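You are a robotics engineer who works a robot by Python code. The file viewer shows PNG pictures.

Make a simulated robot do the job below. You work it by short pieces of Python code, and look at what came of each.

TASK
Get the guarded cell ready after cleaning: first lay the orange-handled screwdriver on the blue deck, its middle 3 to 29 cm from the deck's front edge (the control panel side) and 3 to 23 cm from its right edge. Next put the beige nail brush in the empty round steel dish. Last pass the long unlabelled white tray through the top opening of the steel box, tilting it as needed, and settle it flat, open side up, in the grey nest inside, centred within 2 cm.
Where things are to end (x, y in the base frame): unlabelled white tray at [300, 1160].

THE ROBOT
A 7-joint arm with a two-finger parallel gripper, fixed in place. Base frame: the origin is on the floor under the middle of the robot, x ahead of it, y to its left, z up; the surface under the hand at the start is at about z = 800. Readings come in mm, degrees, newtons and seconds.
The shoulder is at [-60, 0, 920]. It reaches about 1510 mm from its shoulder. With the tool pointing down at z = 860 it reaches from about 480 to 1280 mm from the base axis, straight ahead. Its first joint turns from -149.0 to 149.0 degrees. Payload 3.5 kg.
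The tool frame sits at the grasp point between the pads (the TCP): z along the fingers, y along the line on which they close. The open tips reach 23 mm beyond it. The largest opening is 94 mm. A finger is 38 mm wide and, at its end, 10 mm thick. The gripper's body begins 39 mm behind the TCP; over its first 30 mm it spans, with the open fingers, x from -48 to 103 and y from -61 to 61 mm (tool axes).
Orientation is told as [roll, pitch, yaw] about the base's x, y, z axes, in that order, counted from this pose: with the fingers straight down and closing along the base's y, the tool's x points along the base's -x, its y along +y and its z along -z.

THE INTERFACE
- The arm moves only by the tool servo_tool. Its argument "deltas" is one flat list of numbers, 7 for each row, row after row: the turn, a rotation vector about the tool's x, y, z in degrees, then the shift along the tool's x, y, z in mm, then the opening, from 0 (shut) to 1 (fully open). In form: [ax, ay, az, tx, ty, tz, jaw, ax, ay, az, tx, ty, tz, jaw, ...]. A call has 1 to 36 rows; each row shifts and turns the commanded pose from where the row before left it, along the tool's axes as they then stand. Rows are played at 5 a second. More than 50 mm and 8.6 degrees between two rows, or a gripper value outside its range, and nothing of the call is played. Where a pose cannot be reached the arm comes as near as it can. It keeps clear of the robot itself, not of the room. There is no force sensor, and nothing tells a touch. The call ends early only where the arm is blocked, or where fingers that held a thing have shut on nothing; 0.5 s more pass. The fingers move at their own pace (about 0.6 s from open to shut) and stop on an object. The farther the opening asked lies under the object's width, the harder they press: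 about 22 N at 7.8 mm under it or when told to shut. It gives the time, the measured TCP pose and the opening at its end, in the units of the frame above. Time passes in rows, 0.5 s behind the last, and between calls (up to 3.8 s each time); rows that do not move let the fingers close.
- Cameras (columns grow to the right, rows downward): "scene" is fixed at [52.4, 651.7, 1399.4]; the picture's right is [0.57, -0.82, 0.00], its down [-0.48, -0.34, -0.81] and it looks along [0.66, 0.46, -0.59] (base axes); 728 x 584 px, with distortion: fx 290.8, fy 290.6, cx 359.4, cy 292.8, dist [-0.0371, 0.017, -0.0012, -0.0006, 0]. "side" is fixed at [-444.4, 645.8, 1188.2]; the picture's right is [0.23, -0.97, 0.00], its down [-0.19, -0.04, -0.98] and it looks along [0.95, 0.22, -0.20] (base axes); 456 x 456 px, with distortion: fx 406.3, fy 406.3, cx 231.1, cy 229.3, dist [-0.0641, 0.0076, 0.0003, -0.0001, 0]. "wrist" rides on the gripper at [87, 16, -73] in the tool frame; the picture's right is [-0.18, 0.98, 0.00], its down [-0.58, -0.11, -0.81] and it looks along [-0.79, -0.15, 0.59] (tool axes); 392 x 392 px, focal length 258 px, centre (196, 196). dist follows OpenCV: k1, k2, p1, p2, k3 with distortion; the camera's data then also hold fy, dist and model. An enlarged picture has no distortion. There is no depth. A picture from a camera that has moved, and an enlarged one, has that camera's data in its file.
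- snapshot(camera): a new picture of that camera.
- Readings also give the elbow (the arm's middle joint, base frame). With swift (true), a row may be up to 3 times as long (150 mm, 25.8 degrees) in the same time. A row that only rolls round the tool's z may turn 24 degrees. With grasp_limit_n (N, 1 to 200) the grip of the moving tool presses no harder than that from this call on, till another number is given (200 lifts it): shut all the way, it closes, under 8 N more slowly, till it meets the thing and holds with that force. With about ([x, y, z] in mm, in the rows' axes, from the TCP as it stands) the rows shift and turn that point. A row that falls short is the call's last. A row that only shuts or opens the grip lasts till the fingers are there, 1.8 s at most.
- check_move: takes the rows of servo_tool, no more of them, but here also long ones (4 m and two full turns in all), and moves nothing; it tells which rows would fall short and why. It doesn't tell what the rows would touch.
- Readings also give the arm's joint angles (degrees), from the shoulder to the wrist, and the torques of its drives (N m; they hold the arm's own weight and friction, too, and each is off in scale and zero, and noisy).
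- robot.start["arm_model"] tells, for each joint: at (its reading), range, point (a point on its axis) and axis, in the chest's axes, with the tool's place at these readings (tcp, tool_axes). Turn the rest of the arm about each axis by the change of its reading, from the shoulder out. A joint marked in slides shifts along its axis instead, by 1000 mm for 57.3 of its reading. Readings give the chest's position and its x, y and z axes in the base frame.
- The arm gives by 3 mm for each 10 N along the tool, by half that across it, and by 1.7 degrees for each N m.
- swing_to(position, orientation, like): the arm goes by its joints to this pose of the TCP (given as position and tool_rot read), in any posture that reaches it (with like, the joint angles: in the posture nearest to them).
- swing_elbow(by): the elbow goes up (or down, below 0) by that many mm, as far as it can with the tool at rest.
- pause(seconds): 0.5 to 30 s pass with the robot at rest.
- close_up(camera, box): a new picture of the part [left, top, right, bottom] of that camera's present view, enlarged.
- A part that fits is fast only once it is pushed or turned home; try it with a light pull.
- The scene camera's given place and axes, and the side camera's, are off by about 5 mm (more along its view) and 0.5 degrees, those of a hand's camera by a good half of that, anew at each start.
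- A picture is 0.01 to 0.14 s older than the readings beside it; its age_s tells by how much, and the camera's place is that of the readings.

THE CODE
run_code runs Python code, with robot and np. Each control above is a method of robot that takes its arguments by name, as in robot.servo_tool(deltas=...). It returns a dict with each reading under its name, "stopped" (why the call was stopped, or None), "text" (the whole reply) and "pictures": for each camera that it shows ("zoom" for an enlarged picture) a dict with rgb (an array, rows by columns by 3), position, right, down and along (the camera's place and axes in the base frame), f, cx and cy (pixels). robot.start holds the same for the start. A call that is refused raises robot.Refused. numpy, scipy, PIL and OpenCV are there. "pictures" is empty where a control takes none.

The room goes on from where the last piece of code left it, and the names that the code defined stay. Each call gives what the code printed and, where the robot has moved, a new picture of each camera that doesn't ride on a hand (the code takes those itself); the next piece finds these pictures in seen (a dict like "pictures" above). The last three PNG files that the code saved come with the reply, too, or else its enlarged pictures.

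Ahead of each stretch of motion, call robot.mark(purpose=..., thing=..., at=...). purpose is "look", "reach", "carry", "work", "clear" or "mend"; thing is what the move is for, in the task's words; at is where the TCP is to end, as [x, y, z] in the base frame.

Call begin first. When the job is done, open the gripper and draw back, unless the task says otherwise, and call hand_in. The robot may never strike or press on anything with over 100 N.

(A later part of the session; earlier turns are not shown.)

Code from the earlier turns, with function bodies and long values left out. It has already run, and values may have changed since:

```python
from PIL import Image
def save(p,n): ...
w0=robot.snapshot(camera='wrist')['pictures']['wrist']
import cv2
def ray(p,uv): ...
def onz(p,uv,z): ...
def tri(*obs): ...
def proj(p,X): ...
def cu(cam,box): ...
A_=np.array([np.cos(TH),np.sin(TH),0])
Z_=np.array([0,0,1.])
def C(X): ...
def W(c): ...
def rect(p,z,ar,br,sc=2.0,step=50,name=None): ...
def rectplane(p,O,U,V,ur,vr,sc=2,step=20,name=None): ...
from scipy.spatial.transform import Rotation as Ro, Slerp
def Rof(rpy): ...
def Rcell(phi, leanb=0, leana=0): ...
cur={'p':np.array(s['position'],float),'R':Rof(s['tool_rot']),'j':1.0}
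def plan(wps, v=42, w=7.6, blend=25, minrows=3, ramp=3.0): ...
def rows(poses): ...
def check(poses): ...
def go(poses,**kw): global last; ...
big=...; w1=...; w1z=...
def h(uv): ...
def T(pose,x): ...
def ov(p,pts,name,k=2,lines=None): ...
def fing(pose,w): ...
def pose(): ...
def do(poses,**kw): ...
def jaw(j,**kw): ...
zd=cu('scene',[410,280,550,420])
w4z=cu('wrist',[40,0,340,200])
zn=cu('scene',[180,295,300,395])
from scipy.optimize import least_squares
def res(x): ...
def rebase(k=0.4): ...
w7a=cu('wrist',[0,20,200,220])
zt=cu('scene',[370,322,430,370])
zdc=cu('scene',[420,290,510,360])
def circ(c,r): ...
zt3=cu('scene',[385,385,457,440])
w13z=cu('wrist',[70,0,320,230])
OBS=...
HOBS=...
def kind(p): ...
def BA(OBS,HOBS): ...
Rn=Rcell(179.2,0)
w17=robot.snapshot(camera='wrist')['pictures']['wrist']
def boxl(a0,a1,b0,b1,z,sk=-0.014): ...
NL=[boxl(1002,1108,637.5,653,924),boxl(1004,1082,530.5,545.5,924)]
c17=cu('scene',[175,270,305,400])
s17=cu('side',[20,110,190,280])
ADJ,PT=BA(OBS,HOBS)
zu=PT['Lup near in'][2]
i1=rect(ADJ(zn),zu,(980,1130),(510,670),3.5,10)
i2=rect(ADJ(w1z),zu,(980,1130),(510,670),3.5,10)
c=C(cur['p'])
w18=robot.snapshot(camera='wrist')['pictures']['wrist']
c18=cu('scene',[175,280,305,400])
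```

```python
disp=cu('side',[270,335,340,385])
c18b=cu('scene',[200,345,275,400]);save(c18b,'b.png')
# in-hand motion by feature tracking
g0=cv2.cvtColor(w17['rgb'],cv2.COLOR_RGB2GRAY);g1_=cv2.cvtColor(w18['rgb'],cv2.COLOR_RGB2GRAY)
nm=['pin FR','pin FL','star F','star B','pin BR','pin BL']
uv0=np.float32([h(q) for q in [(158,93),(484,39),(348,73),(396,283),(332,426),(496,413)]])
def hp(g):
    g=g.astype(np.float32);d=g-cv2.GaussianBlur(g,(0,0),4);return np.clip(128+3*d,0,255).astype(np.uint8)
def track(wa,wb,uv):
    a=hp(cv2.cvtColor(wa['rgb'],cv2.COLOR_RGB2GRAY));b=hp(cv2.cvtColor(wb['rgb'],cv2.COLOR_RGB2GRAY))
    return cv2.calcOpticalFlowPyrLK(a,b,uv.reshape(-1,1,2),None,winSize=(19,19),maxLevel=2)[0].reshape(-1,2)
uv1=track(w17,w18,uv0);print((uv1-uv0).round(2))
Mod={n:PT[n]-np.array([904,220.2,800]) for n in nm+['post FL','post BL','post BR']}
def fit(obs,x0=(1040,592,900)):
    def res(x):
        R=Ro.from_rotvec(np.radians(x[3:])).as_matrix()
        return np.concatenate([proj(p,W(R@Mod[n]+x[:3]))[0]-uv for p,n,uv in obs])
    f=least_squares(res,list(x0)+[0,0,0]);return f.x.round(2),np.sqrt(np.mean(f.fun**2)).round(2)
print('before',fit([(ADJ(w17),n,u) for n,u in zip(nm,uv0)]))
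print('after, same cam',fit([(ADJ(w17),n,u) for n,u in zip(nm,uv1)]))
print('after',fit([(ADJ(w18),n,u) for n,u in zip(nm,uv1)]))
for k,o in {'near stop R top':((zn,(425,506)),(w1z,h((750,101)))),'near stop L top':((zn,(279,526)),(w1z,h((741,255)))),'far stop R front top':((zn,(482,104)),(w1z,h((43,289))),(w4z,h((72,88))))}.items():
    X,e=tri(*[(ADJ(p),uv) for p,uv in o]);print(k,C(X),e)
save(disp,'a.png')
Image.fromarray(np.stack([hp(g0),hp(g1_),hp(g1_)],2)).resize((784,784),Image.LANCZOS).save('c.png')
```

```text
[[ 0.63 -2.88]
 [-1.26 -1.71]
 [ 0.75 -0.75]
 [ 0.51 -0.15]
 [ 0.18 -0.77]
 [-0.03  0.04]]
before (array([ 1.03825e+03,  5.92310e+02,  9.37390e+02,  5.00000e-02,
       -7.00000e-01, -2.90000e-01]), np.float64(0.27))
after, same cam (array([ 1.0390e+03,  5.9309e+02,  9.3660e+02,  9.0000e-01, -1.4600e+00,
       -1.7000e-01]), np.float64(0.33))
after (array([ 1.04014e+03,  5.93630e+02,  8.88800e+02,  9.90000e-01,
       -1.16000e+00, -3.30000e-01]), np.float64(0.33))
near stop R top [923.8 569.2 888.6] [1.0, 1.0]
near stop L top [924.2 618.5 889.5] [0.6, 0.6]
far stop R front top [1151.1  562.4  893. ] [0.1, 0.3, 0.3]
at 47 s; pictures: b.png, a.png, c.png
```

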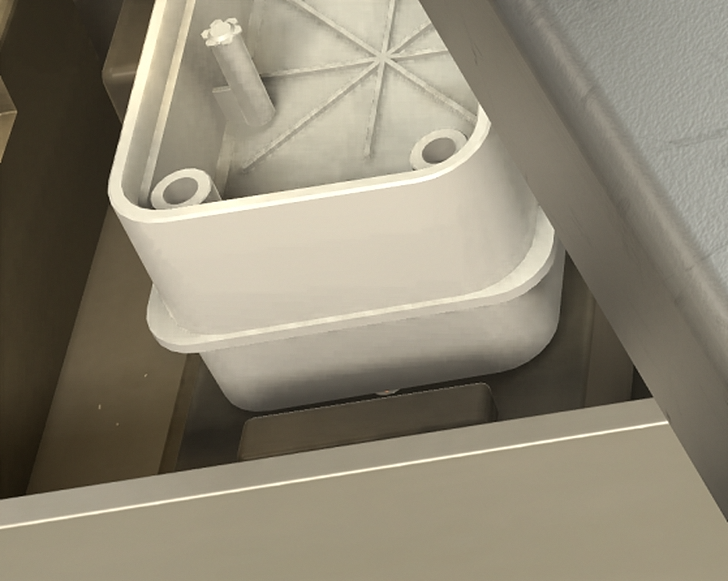

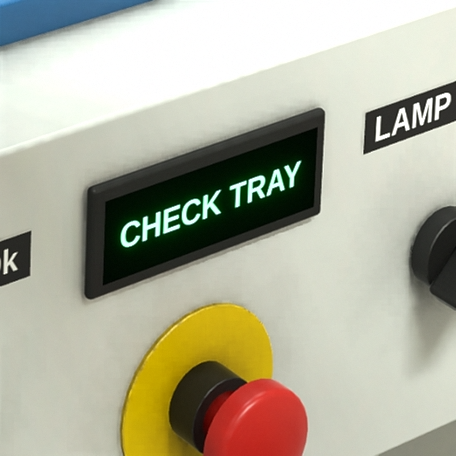

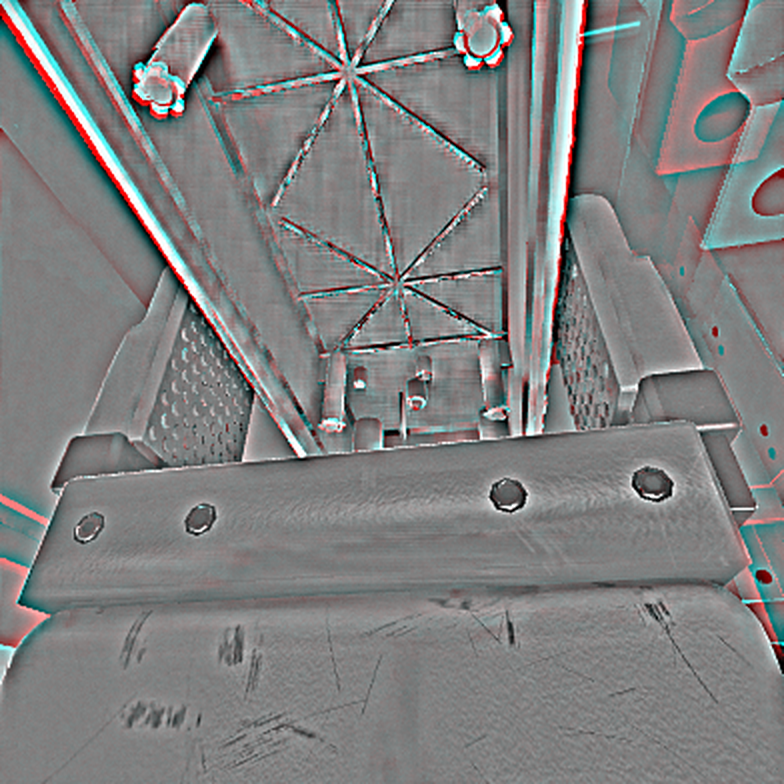

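```python
r=robot.pause(seconds=0.5);print(C(r['position']),r['tool_rot'],r['width'],r['joint angles'],r['joint torques'])
w19=robot.snapshot(camera='wrist')['pictures']['wrist']
uv2=track(w17,w19,uv0);print((uv2-uv0).round(2))
c19=cu('scene',[200,345,275,400])
print('now',fit([(ADJ(w19),n,u) for n,u in zip(nm,uv2)]))
i1=rect(ADJ(zn),877.4,(1110,1200),(540,640),4,10);i2=rect(ADJ(w1z),877.4,(1110,1200),(540,640),4,10);i3=rect(ADJ(w4z),877.4,(1110,1200),(540,640),4,10)
j1=rect(ADJ(zn),890,(1110,1200),(540,640),4,10);j2=rect(ADJ(w1z),890,(1110,1200),(540,640),4,10);j3=rect(ADJ(w4z),890,(1110,1200),(540,640),4,10)
Image.fromarray(np.vstack([np.hstack([np.array(i) for i in (i1,i2,i3)]),np.hstack([np.array(i) for i in (j1,j2,j3)])])).save('a.png')
i1=rect(ADJ(w7a),800,(960,1080),(150,270),4,10);i2=rectplane(ADJ(w7a),W([0,183,0]),A_,Z_,(940,1060),(780,900),4,10);i3=rect(ADJ(w0),845,(960,1080),(150,270),4,10)
Image.fromarray(np.hstack([np.array(i) for i in (i1,i2,i3)])).save('b.png')
i1=rect(ADJ(zn),889,(890,990),(540,640),4,10);i2=rect(ADJ(w1),889,(890,990),(540,640),4,10);i3=rect(ADJ(c19),889,(890,990),(540,640),4,10)
Image.fromarray(np.hstack([np.array(i) for i in (i1,i2,i3)])).save('c.png')
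```

```text
[1044.3  592.   967.1] [0.1, 0.0, 45.0] 80.4 [-72.7, 100.3, 21.1, 18.7, 0.1, -100.2, 27.6] [-2.49, 41.21, 7.68, 9.55, 0.11, 0.47, 0.1]
[[ -2.6   -1.11]
 [ -3.91 -12.53]
 [  1.06  -5.05]
 [  0.6   -4.58]
 [  0.62  -4.83]
 [ -0.06  -2.78]]
now (array([ 1.03789e+03,  5.93480e+02,  8.88050e+02,  4.00000e-01,
       -3.00000e-01,  9.50000e-01]), np.float64(2.05))
at 48 s; pictures: scene, side, a.png, b.png, c.png
```

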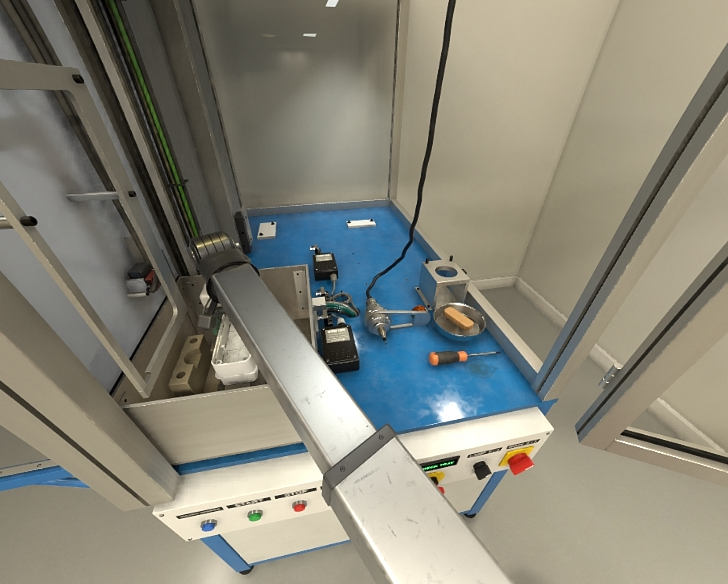

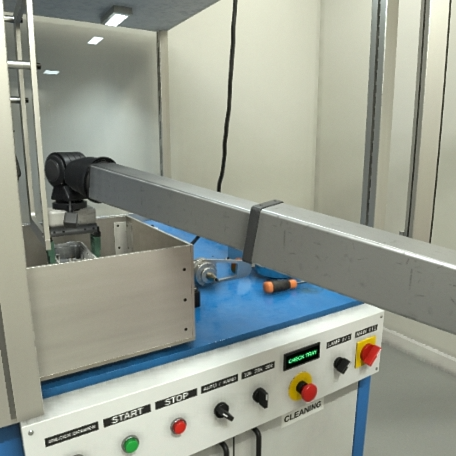

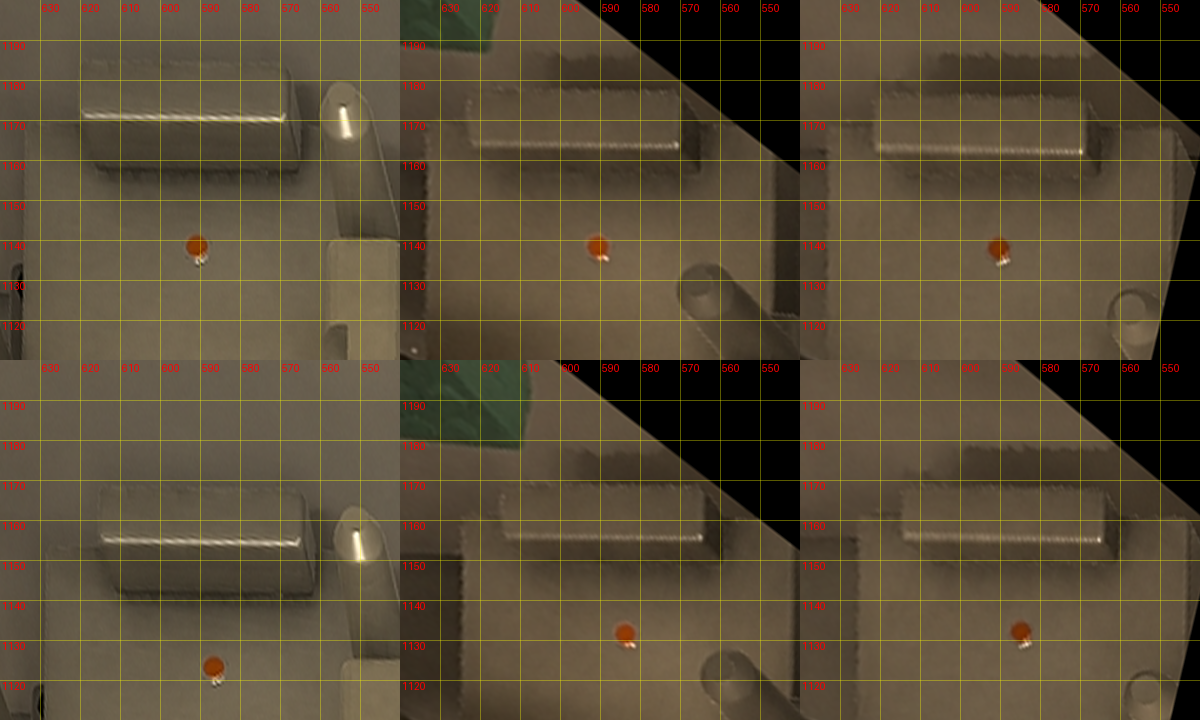

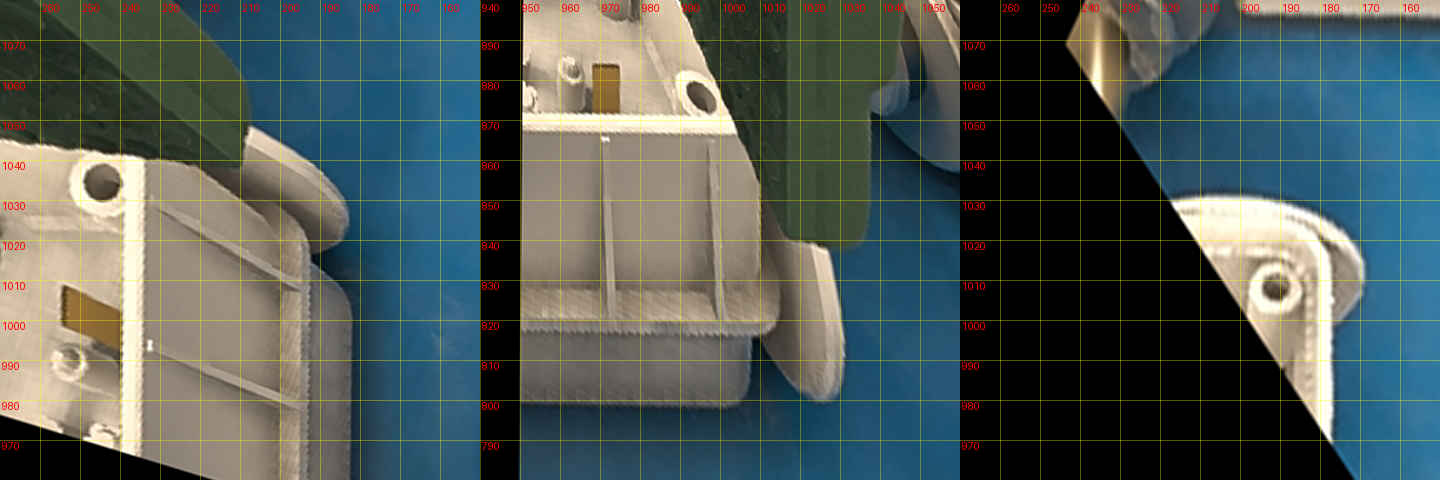

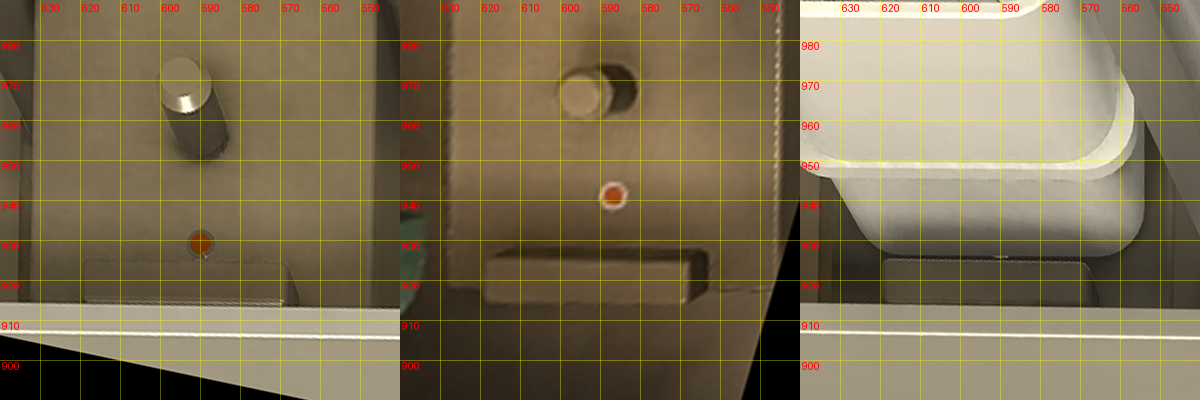

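```python
w20=robot.snapshot(camera='wrist')['pictures']['wrist'];c20=cu('scene',[200,345,275,400]);s20=cu('side',[40,215,116,285])
big(w20,'a.png');save(c20,'b.png');big(s20,'c.png')
print(np.abs(w20['rgb'].astype(int)-w19['rgb']).mean(),np.abs(w18['rgb'].astype(int)-w19['rgb']).mean())
X,e=tri((ADJ(zt),(355,376)),(ADJ(w13z),h((420,499))),(ADJ(w7a),h((728,476))));print('inner boss',C(X),e)
```

```text
13.196701895043732 12.00197617312231
inner boss [975.6 217.3 842.9] [0.9, 0.6, 0.3]
at 48 s; pictures: a.png, b.png, c.png
```

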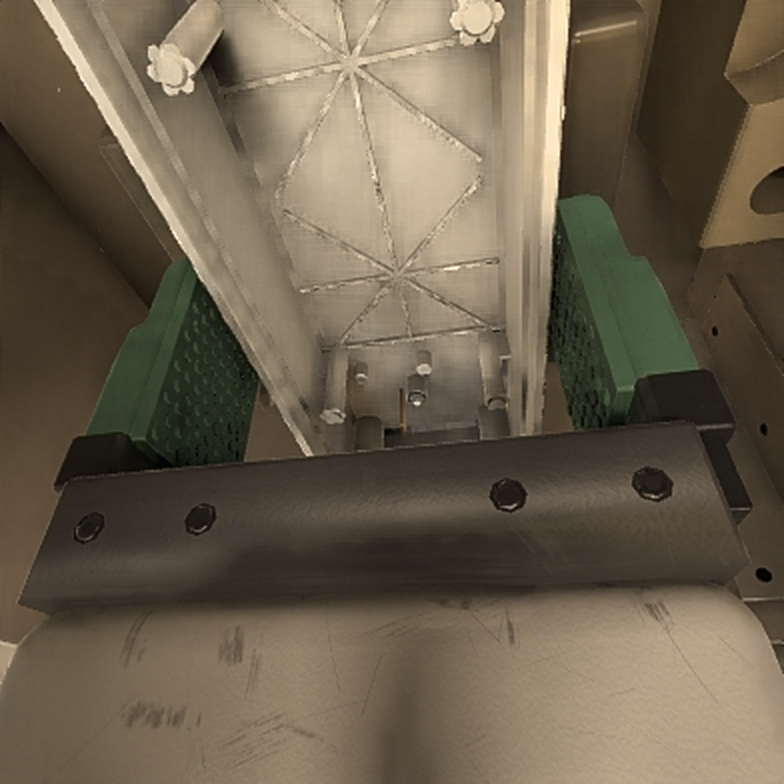

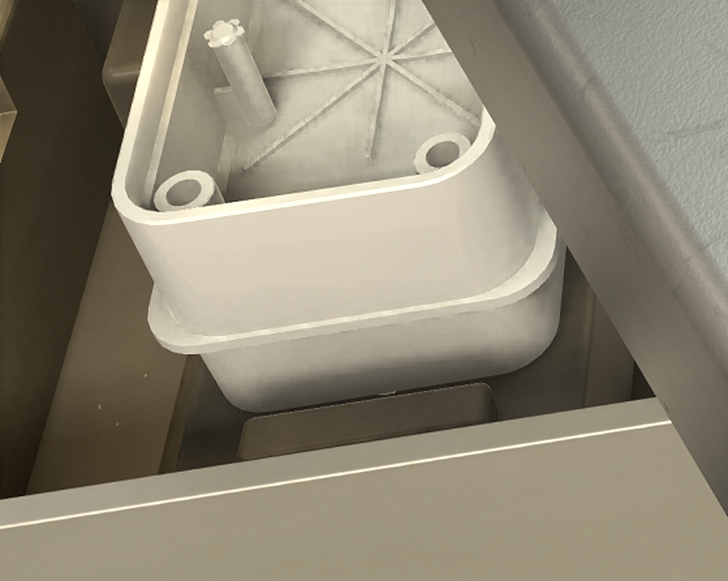

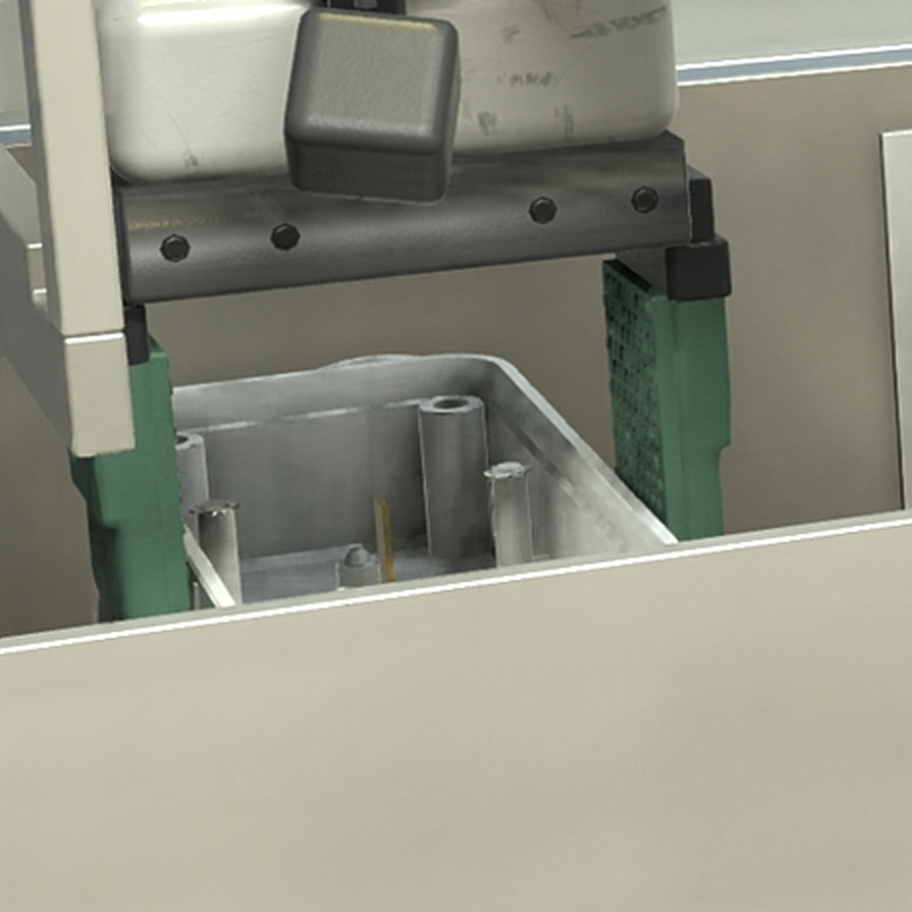

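```python
np.set_printoptions(suppress=True)
Mod['post FR']=C(onz(ADJ(zt3),(513,215),864.3))-np.array([904,220.2,800])
o20=[(ADJ(w20),n,h(u)) for n,u in zip(nm,[(172,68),(477,18),(350,63),(397,274),(333,415),(495,403)])]
o20c=[(ADJ(c20),'post FL',(185,191)),(ADJ(c20),'post FR',(443,153)),(ADJ(c20),'pin FL',(224,33)),(ADJ(c20),'star F',(384,60))]
o20s=[(ADJ(s20),'post BR',h((452,404))),(ADJ(s20),'pin BR',h((508,468))),(ADJ(s20),'pin BL',h((214,506)))]
print('now wrist',fit(o20));print('now all',fit(o20+o20c+o20s));print('now fixed',fit(o20c+o20s))
o18=[(ADJ(w18),n,u) for n,u in zip(nm,uv1)]
o18c=[(ADJ(c18),'post FL',(261,394)),(ADJ(c18),'post FR',(390,375)),(ADJ(c18),'pin FL',(282,316)),(ADJ(c18),'star F',(363,329))]
print('18 all',fit(o18+o18c),'scene only',fit(o18c),'20 scene only',fit(o20c))
o17=[(ADJ(w17),n,u) for n,u in zip(nm,uv0)]+[(ADJ(c17),'post FL',(229,321)),(ADJ(c17),'pin FL',(253,253)),(ADJ(c17),'star F',(331,273)),(ADJ(s17),'pin BR',h((333,638))),(ADJ(s17),'pin FR',h((394,687))),(ADJ(s17),'post BR',h((309,621)))]
print('17 all',fit(o17))
print([C(w['position']) for w in (w17,w18,w19,w20)],[w['f'] for w in (w17,w18,w19,w20)])
Image.fromarray(np.hstack([w['rgb'][:260] for w in (w18,w19,w20)])).resize((1764,390),Image.LANCZOS).save('a.png')
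```

```text
now wrist (array([1042.63,  592.86,  883.25,    0.25,   -3.2 ,   -0.34]), np.float64(0.29))
now all (array([1042.07,  592.33,  884.45,   -0.1 ,   -2.75,   -0.06]), np.float64(1.14))
now fixed (array([1042.24,  591.97,  884.57,   -0.34,   -2.76,   -0.08]), np.float64(0.64))
18 all (array([1043.08,  591.49,  886.14,   -0.75,   -3.03,   -0.45]), np.float64(1.71)) scene only (array([1046.66,  592.95,  879.9 ,   -1.15,   -2.3 ,   -0.55]), np.float64(0.31)) 20 scene only (array([1046.  ,  593.53,  880.7 ,   -0.32,   -2.73,   -0.05]), np.float64(0.23))
17 all (array([1037.26,  593.19,  938.37,    0.68,   -0.1 ,   -0.15]), np.float64(0.8))
[array([ 954.7,  610.4, 1088.5]), array([ 956.8,  610.9, 1041.2]), array([ 956.9,  611. , 1041.4]), array([ 956.9,  611. , 1041.4])] [257.7, 257.7, 257.7, 257.7]
at 48 s; pictures: a.png
```

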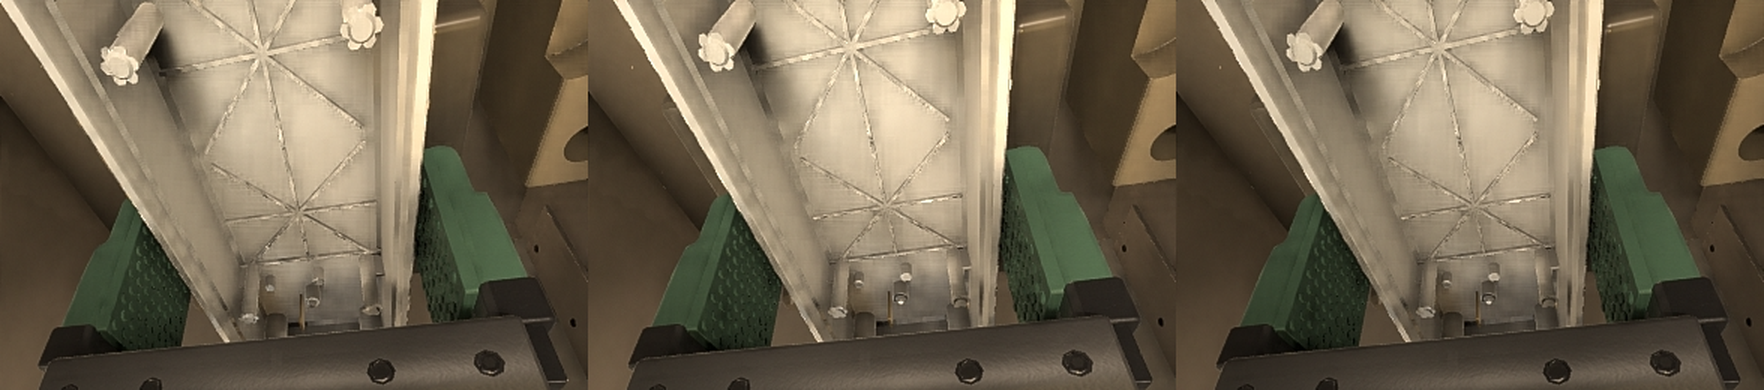

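```python
robot.mark(purpose='mend',thing='unlabelled white tray',at=W([1040,592,958]).tolist())
c=C(cur['p'])
do(plan([(c+[-4,0,-1],cur['R'],0)],v=2,ramp=1.5))
w21=robot.snapshot(camera='wrist')['pictures']['wrist'];c21=cu('scene',[200,345,275,400]);s21=cu('side',[40,215,116,285])
big(w21,'a.png');save(c21,'b.png');big(s21,'c.png')
```

```text
4 rows: every row is in reach
t 48.9 stopped None cell [1041.6  592.3  961.6] err [ 1.2  0.4 -3.6] roterr [ 0.1  0.4 -0.1] w 80.4 
 j [-72.8, 100.2, 21.0, 18.7, 0.4, -100.3, 27.7] tq [-2.55, 47.87, 6.03, 7.73, -0.17, 0.25, 0.18]
at 49 s; pictures: scene, side, a.png, b.png, c.png
```

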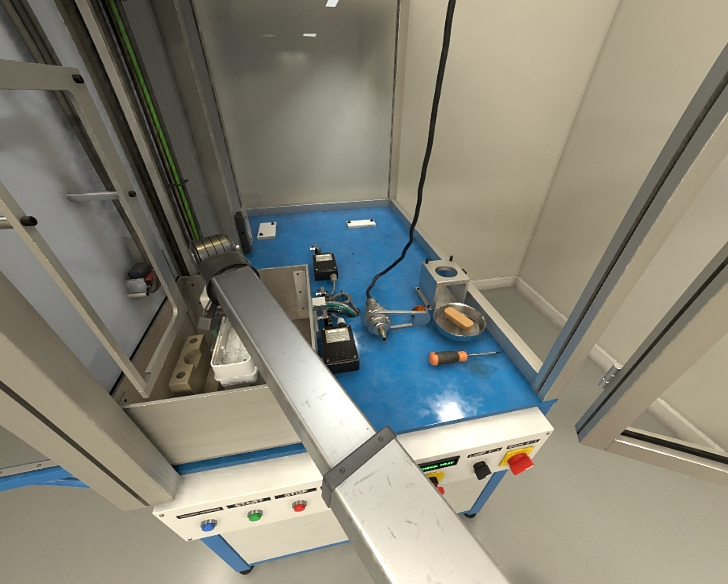

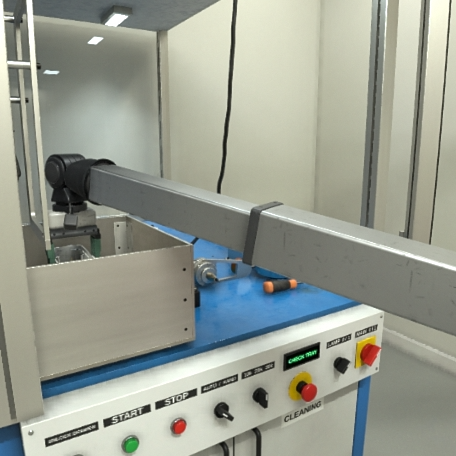

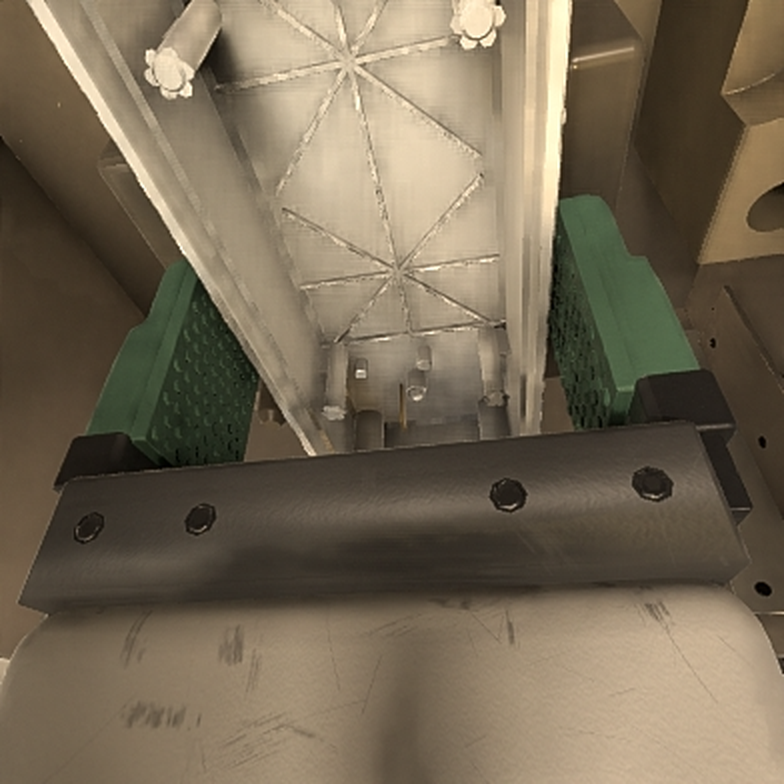

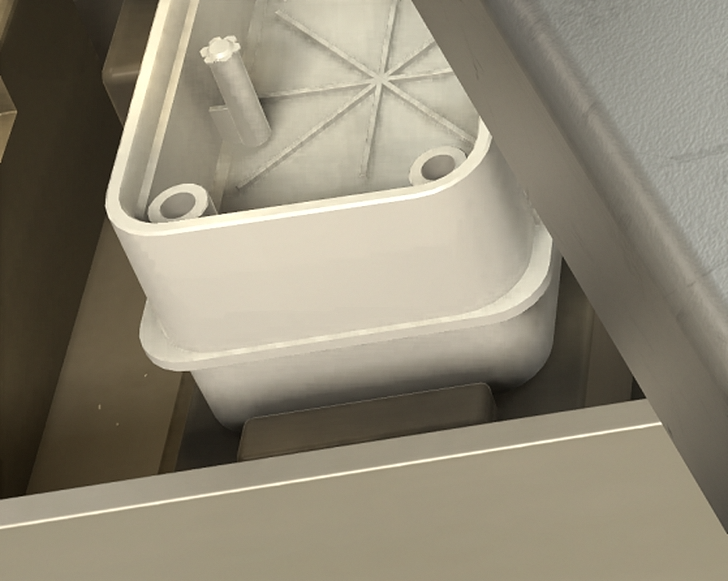

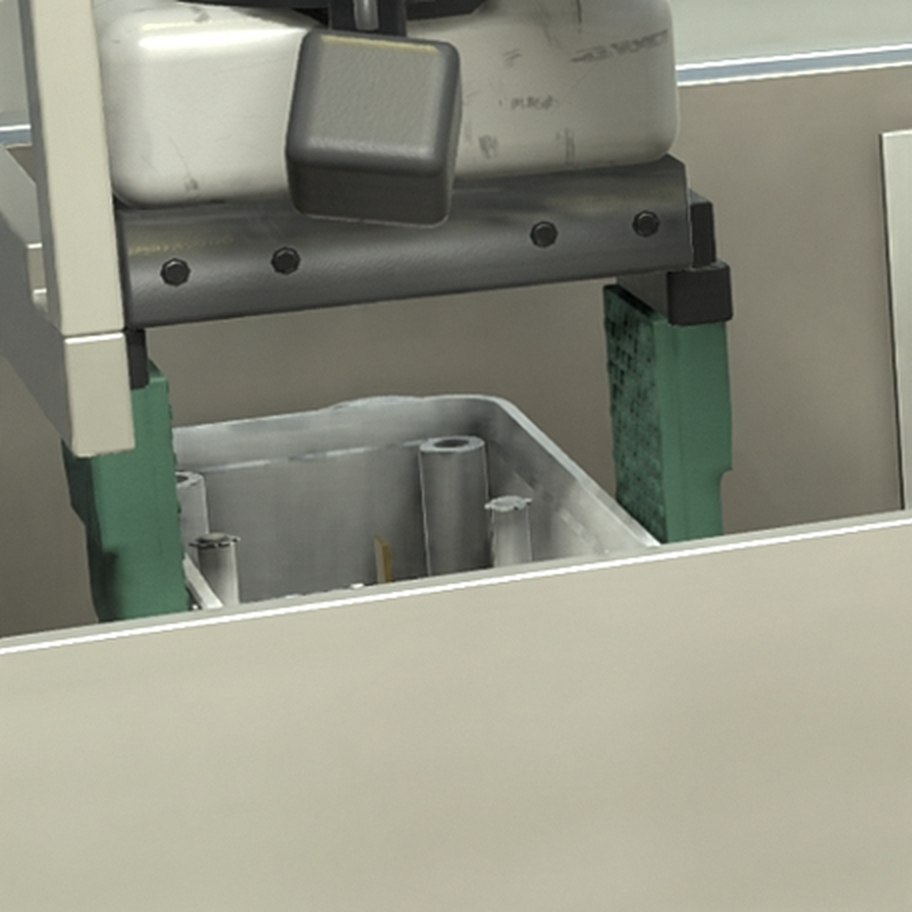

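```python
o21=[(ADJ(w21),n,h(u)) for n,u in zip(nm,[(169,71),(479,21),(349,62),(397,271),(335,411),(494,398)])]
o21c=[(ADJ(c21),'post FL',(179,204)),(ADJ(c21),'post FR',(438,167)),(ADJ(c21),'pin FL',(221,49)),(ADJ(c21),'star F',(380,81))]
o21s=[(ADJ(s21),'post BR',h((452,443))),(ADJ(s21),'pin BR',h((508,501))),(ADJ(s21),'pin BL',h((214,539)))]
print('wrist',fit(o21));print('all',fit(o21+o21c+o21s));print('fixed',fit(o21c+o21s))
save(cu('side',[270,335,340,385]),'a.png')
```

```text
wrist (array([1036.61,  593.09,  878.09,    0.26,   -1.08,   -0.28]), np.float64(0.52))
all (array([1035.37,  593.43,  881.02,    0.27,   -0.41,    0.19]), np.float64(1.75))
fixed (array([1037.65,  593.4 ,  880.3 ,    0.07,   -0.92,   -0.07]), np.float64(0.76))
at 49 s; pictures: a.png
```

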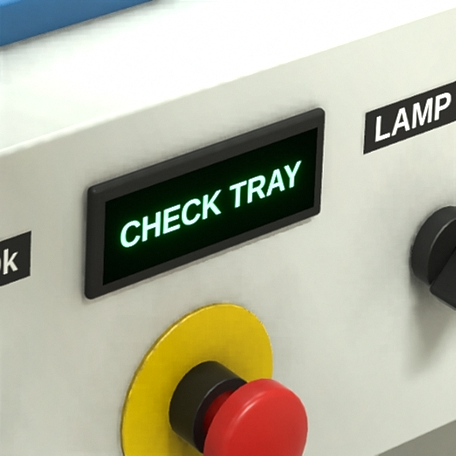

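```python
robot.mark(purpose='carry',thing='unlabelled white tray',at=W([1041,592,957.5]).tolist())
c=C(cur['p'])
do(plan([(c+[0,0,-4],cur['R'],0)],v=2.5,ramp=1.3))
w22=robot.snapshot(camera='wrist')['pictures']['wrist'];c22=cu('scene',[200,345,275,400]);s22=cu('side',[40,215,116,285])
big(w22,'a.png');save(c22,'b.png')
Image.fromarray(np.hstack([s22['rgb'],cu('side',[270,335,340,385])['rgb']])).save('c.png')
```

```text
3 rows: every row is in reach
t 49.7 stopped None cell [1041.5  591.8  960.5] err [ 0.3 -0.4  1.8] roterr [-0.2 -0.   0. ] w 80.4 
 j [-72.8, 100.1, 21.0, 18.6, 0.2, -99.9, 27.7] tq [-2.69, 39.97, 5.16, 7.02, 0.1, 0.38, 0.1]
at 50 s; pictures: scene, side, a.png, b.png, c.png
```

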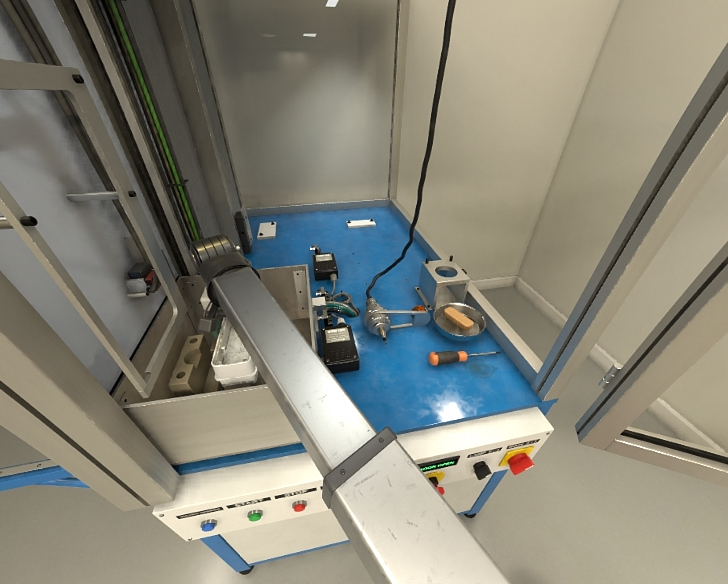

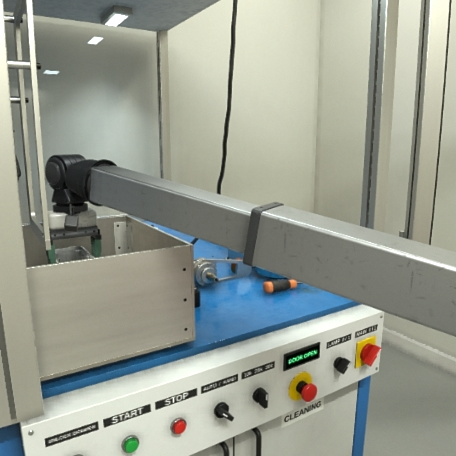

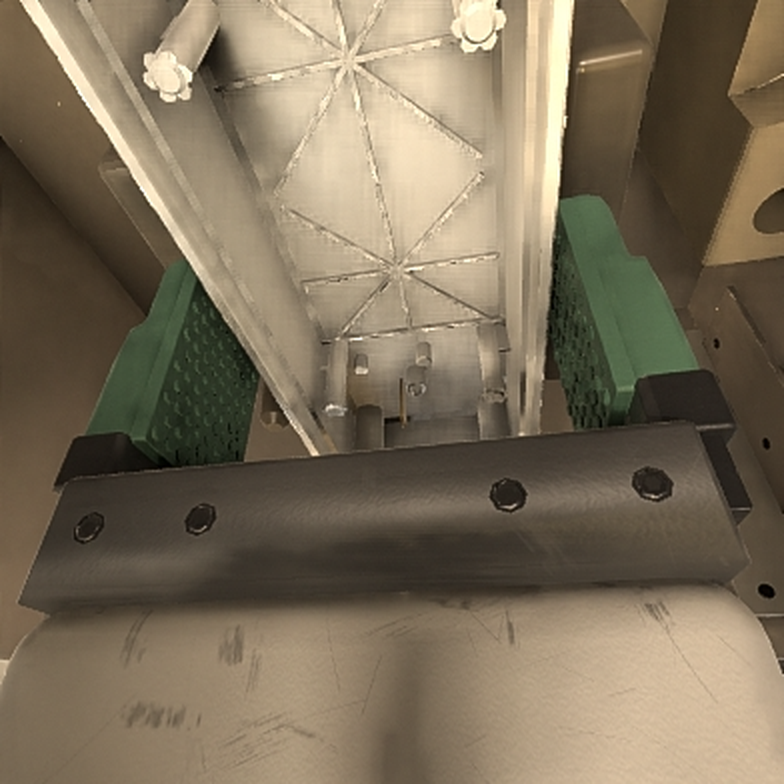

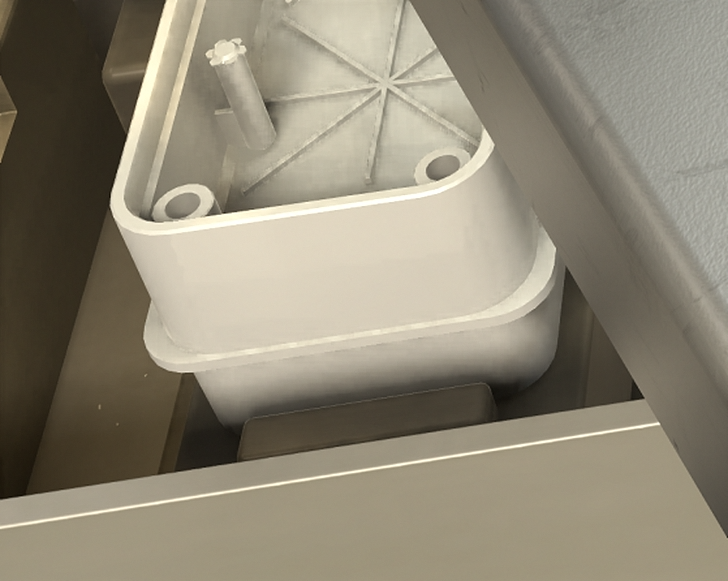

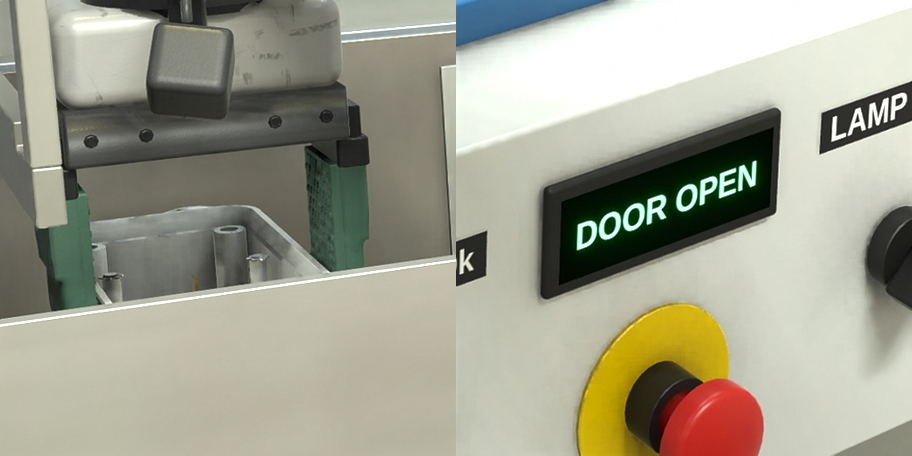

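```python
robot.mark(purpose='clear',thing='unlabelled white tray',at=W([930,320,1080]).tolist())
jaw(1.0)
c=C(cur['p'])
do(plan([(c+[0,0,40],cur['R'],1),((1030,565,1075),Rcell(179.2,0,-2),1),((930,320,1080),Rcell(179.2,0,-4),1)],v=36,blend=15,ramp=3.5))
f1=cu('scene',[175,285,305,400]);f2=cu('scene',[410,285,550,420]);f3=cu('side',[30,215,130,290]);f4=cu('side',[270,335,340,385])
save(f1,'a.png');save(f2,'b.png');Image.fromarray(np.hstack([f3['rgb'],f4['rgb']])).save('c.png')
```

```text
t 50.3 stopped None cell [1042.4  591.6  958.8] err [ 1.  -0.4 -1.2] roterr [-0.1 -0.   0. ] w 93.6 
 j [-72.8, 100.0, 20.9, 18.6, 0.1, -99.9, 27.7] tq [-2.57, 45.81, 5.61, 7.81, 0.05, 0.27, 0.16]
15 rows: every row is in reach
t 53.6 stopped None cell [ 929.6  320.8 1079.3] err [-0.4  0.8 -0.7] roterr [-0.3 -0.3  0.2] w 93.6 
 j [-62.1, 108.5, 15.7, 13.6, -1.4, -104.5, 16.4] tq [-2.71, 38.0, 11.85, 12.66, -0.02, 0.21, 0.11]
at 54 s; pictures: scene, side, a.png, b.png, c.png
```

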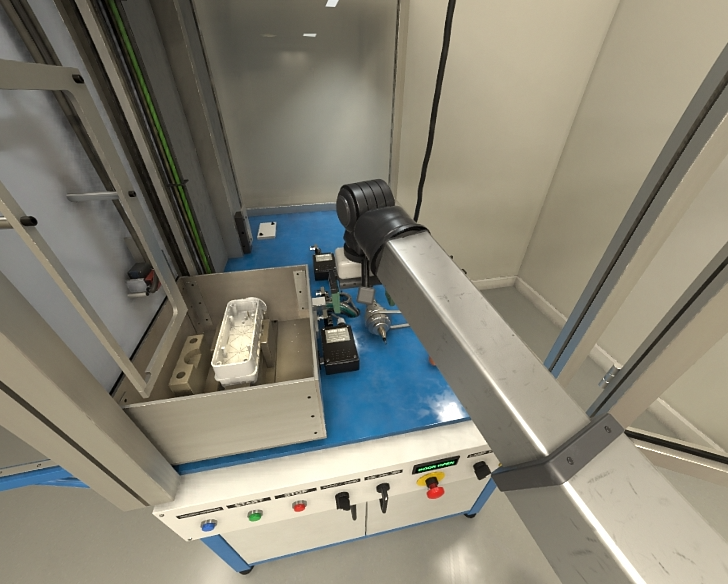

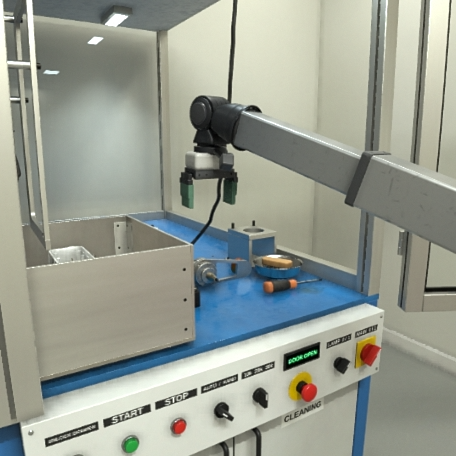

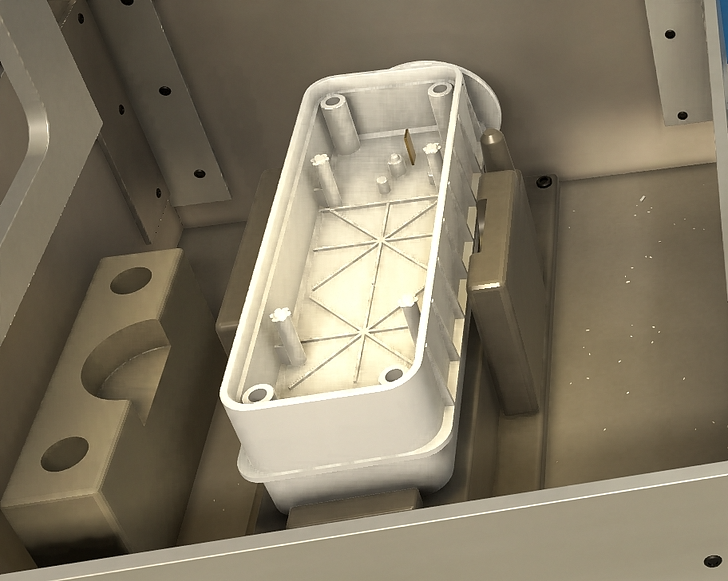

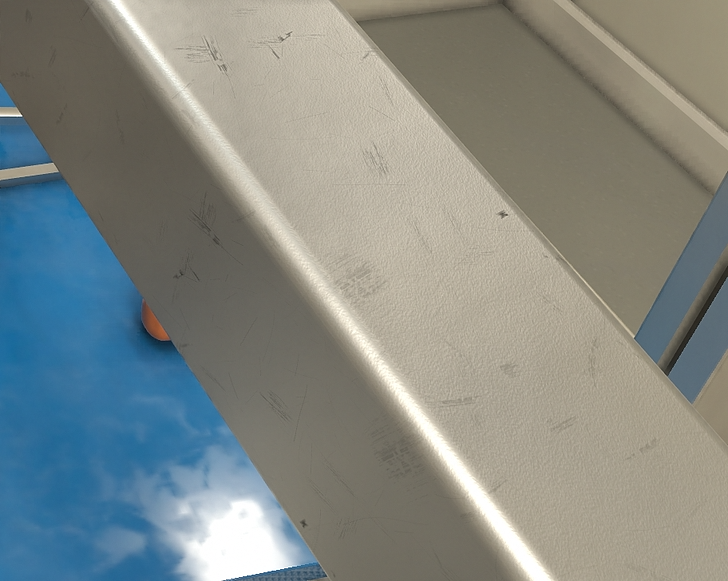

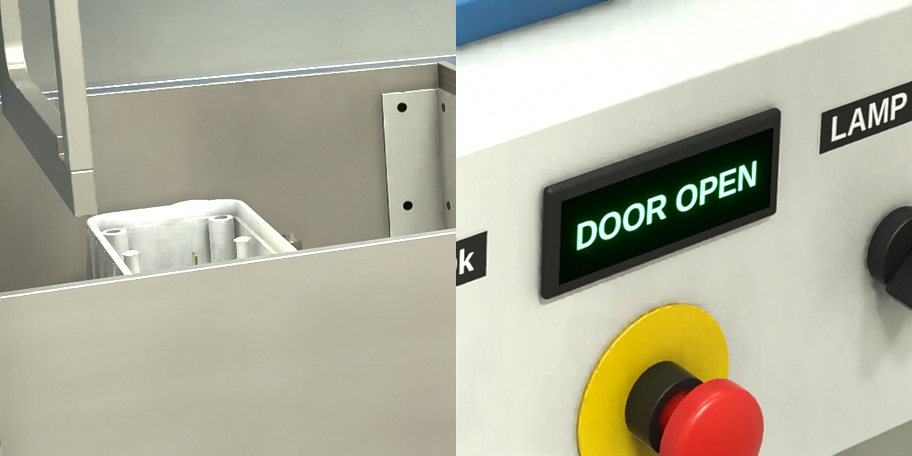

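```python
of=[(ADJ(f1),n,u) for n,u in [('post FL',(258,394)),('post FR',(394,375)),('post BL',(332,101)),('post BR',(441,89)),('pin FL',(281,314)),('pin BL',(320,160)),('pin BR',(431,149)),('star F',(364,332)),('star B',(382,240))]]+[(ADJ(f3),n,u) for n,u in [('post BR',(221,218)),('post BL',(115,232)),('pin BR',(242,239))]]
x,e=fit(of);print('tray',x,e,'base',W(x[:3]).round(1))
e1=C(onz(ADJ(zdc),(73,552),815));e2=C(onz(ADJ(zdc),(650,512),812));m=(e1+e2)/2
cn=C(onz(ADJ(zd),(690,493),800));print('screwdriver middle',m,'deck corner',cn,'from front',m[0]-cn[0],'from right',m[1]-cn[1])
f5=cu('side',[230,235,330,310]);ov(ADJ(f5),W([e1,e2]),'a.png',1.7)
```

```text
tray [1036.46  592.42  878.52    0.17    0.09   -0.07] 0.8 base [ 293.8 1157.1  878.5]
screwdriver middle [957.25  37.4  813.5 ] deck corner [ 795.9 -120.9  800. ] from front 161.35000000000002 from right 158.3
at 54 s; pictures: a.png
```

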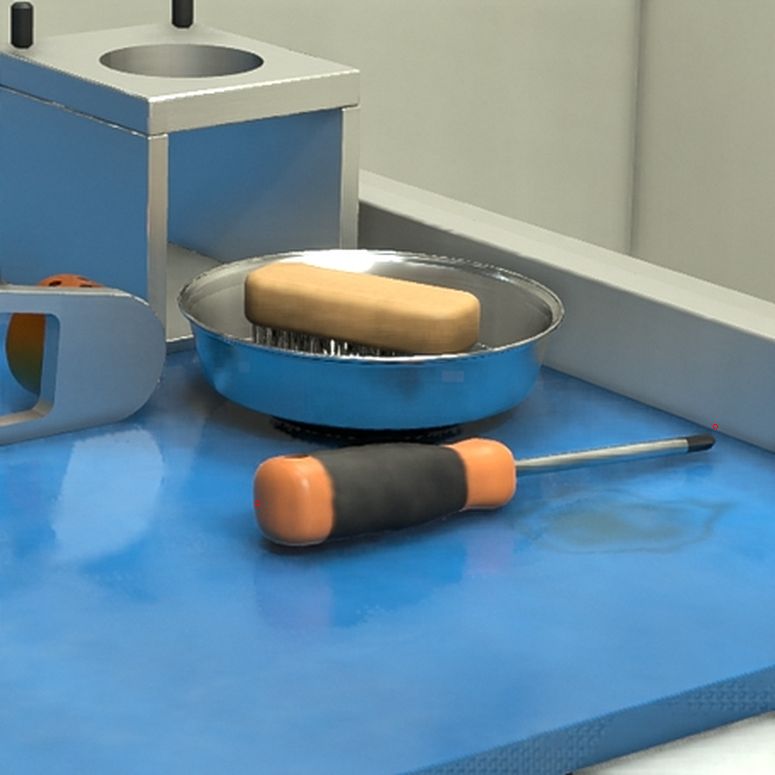

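Request:
hand_in()

```text
Handed in.
```

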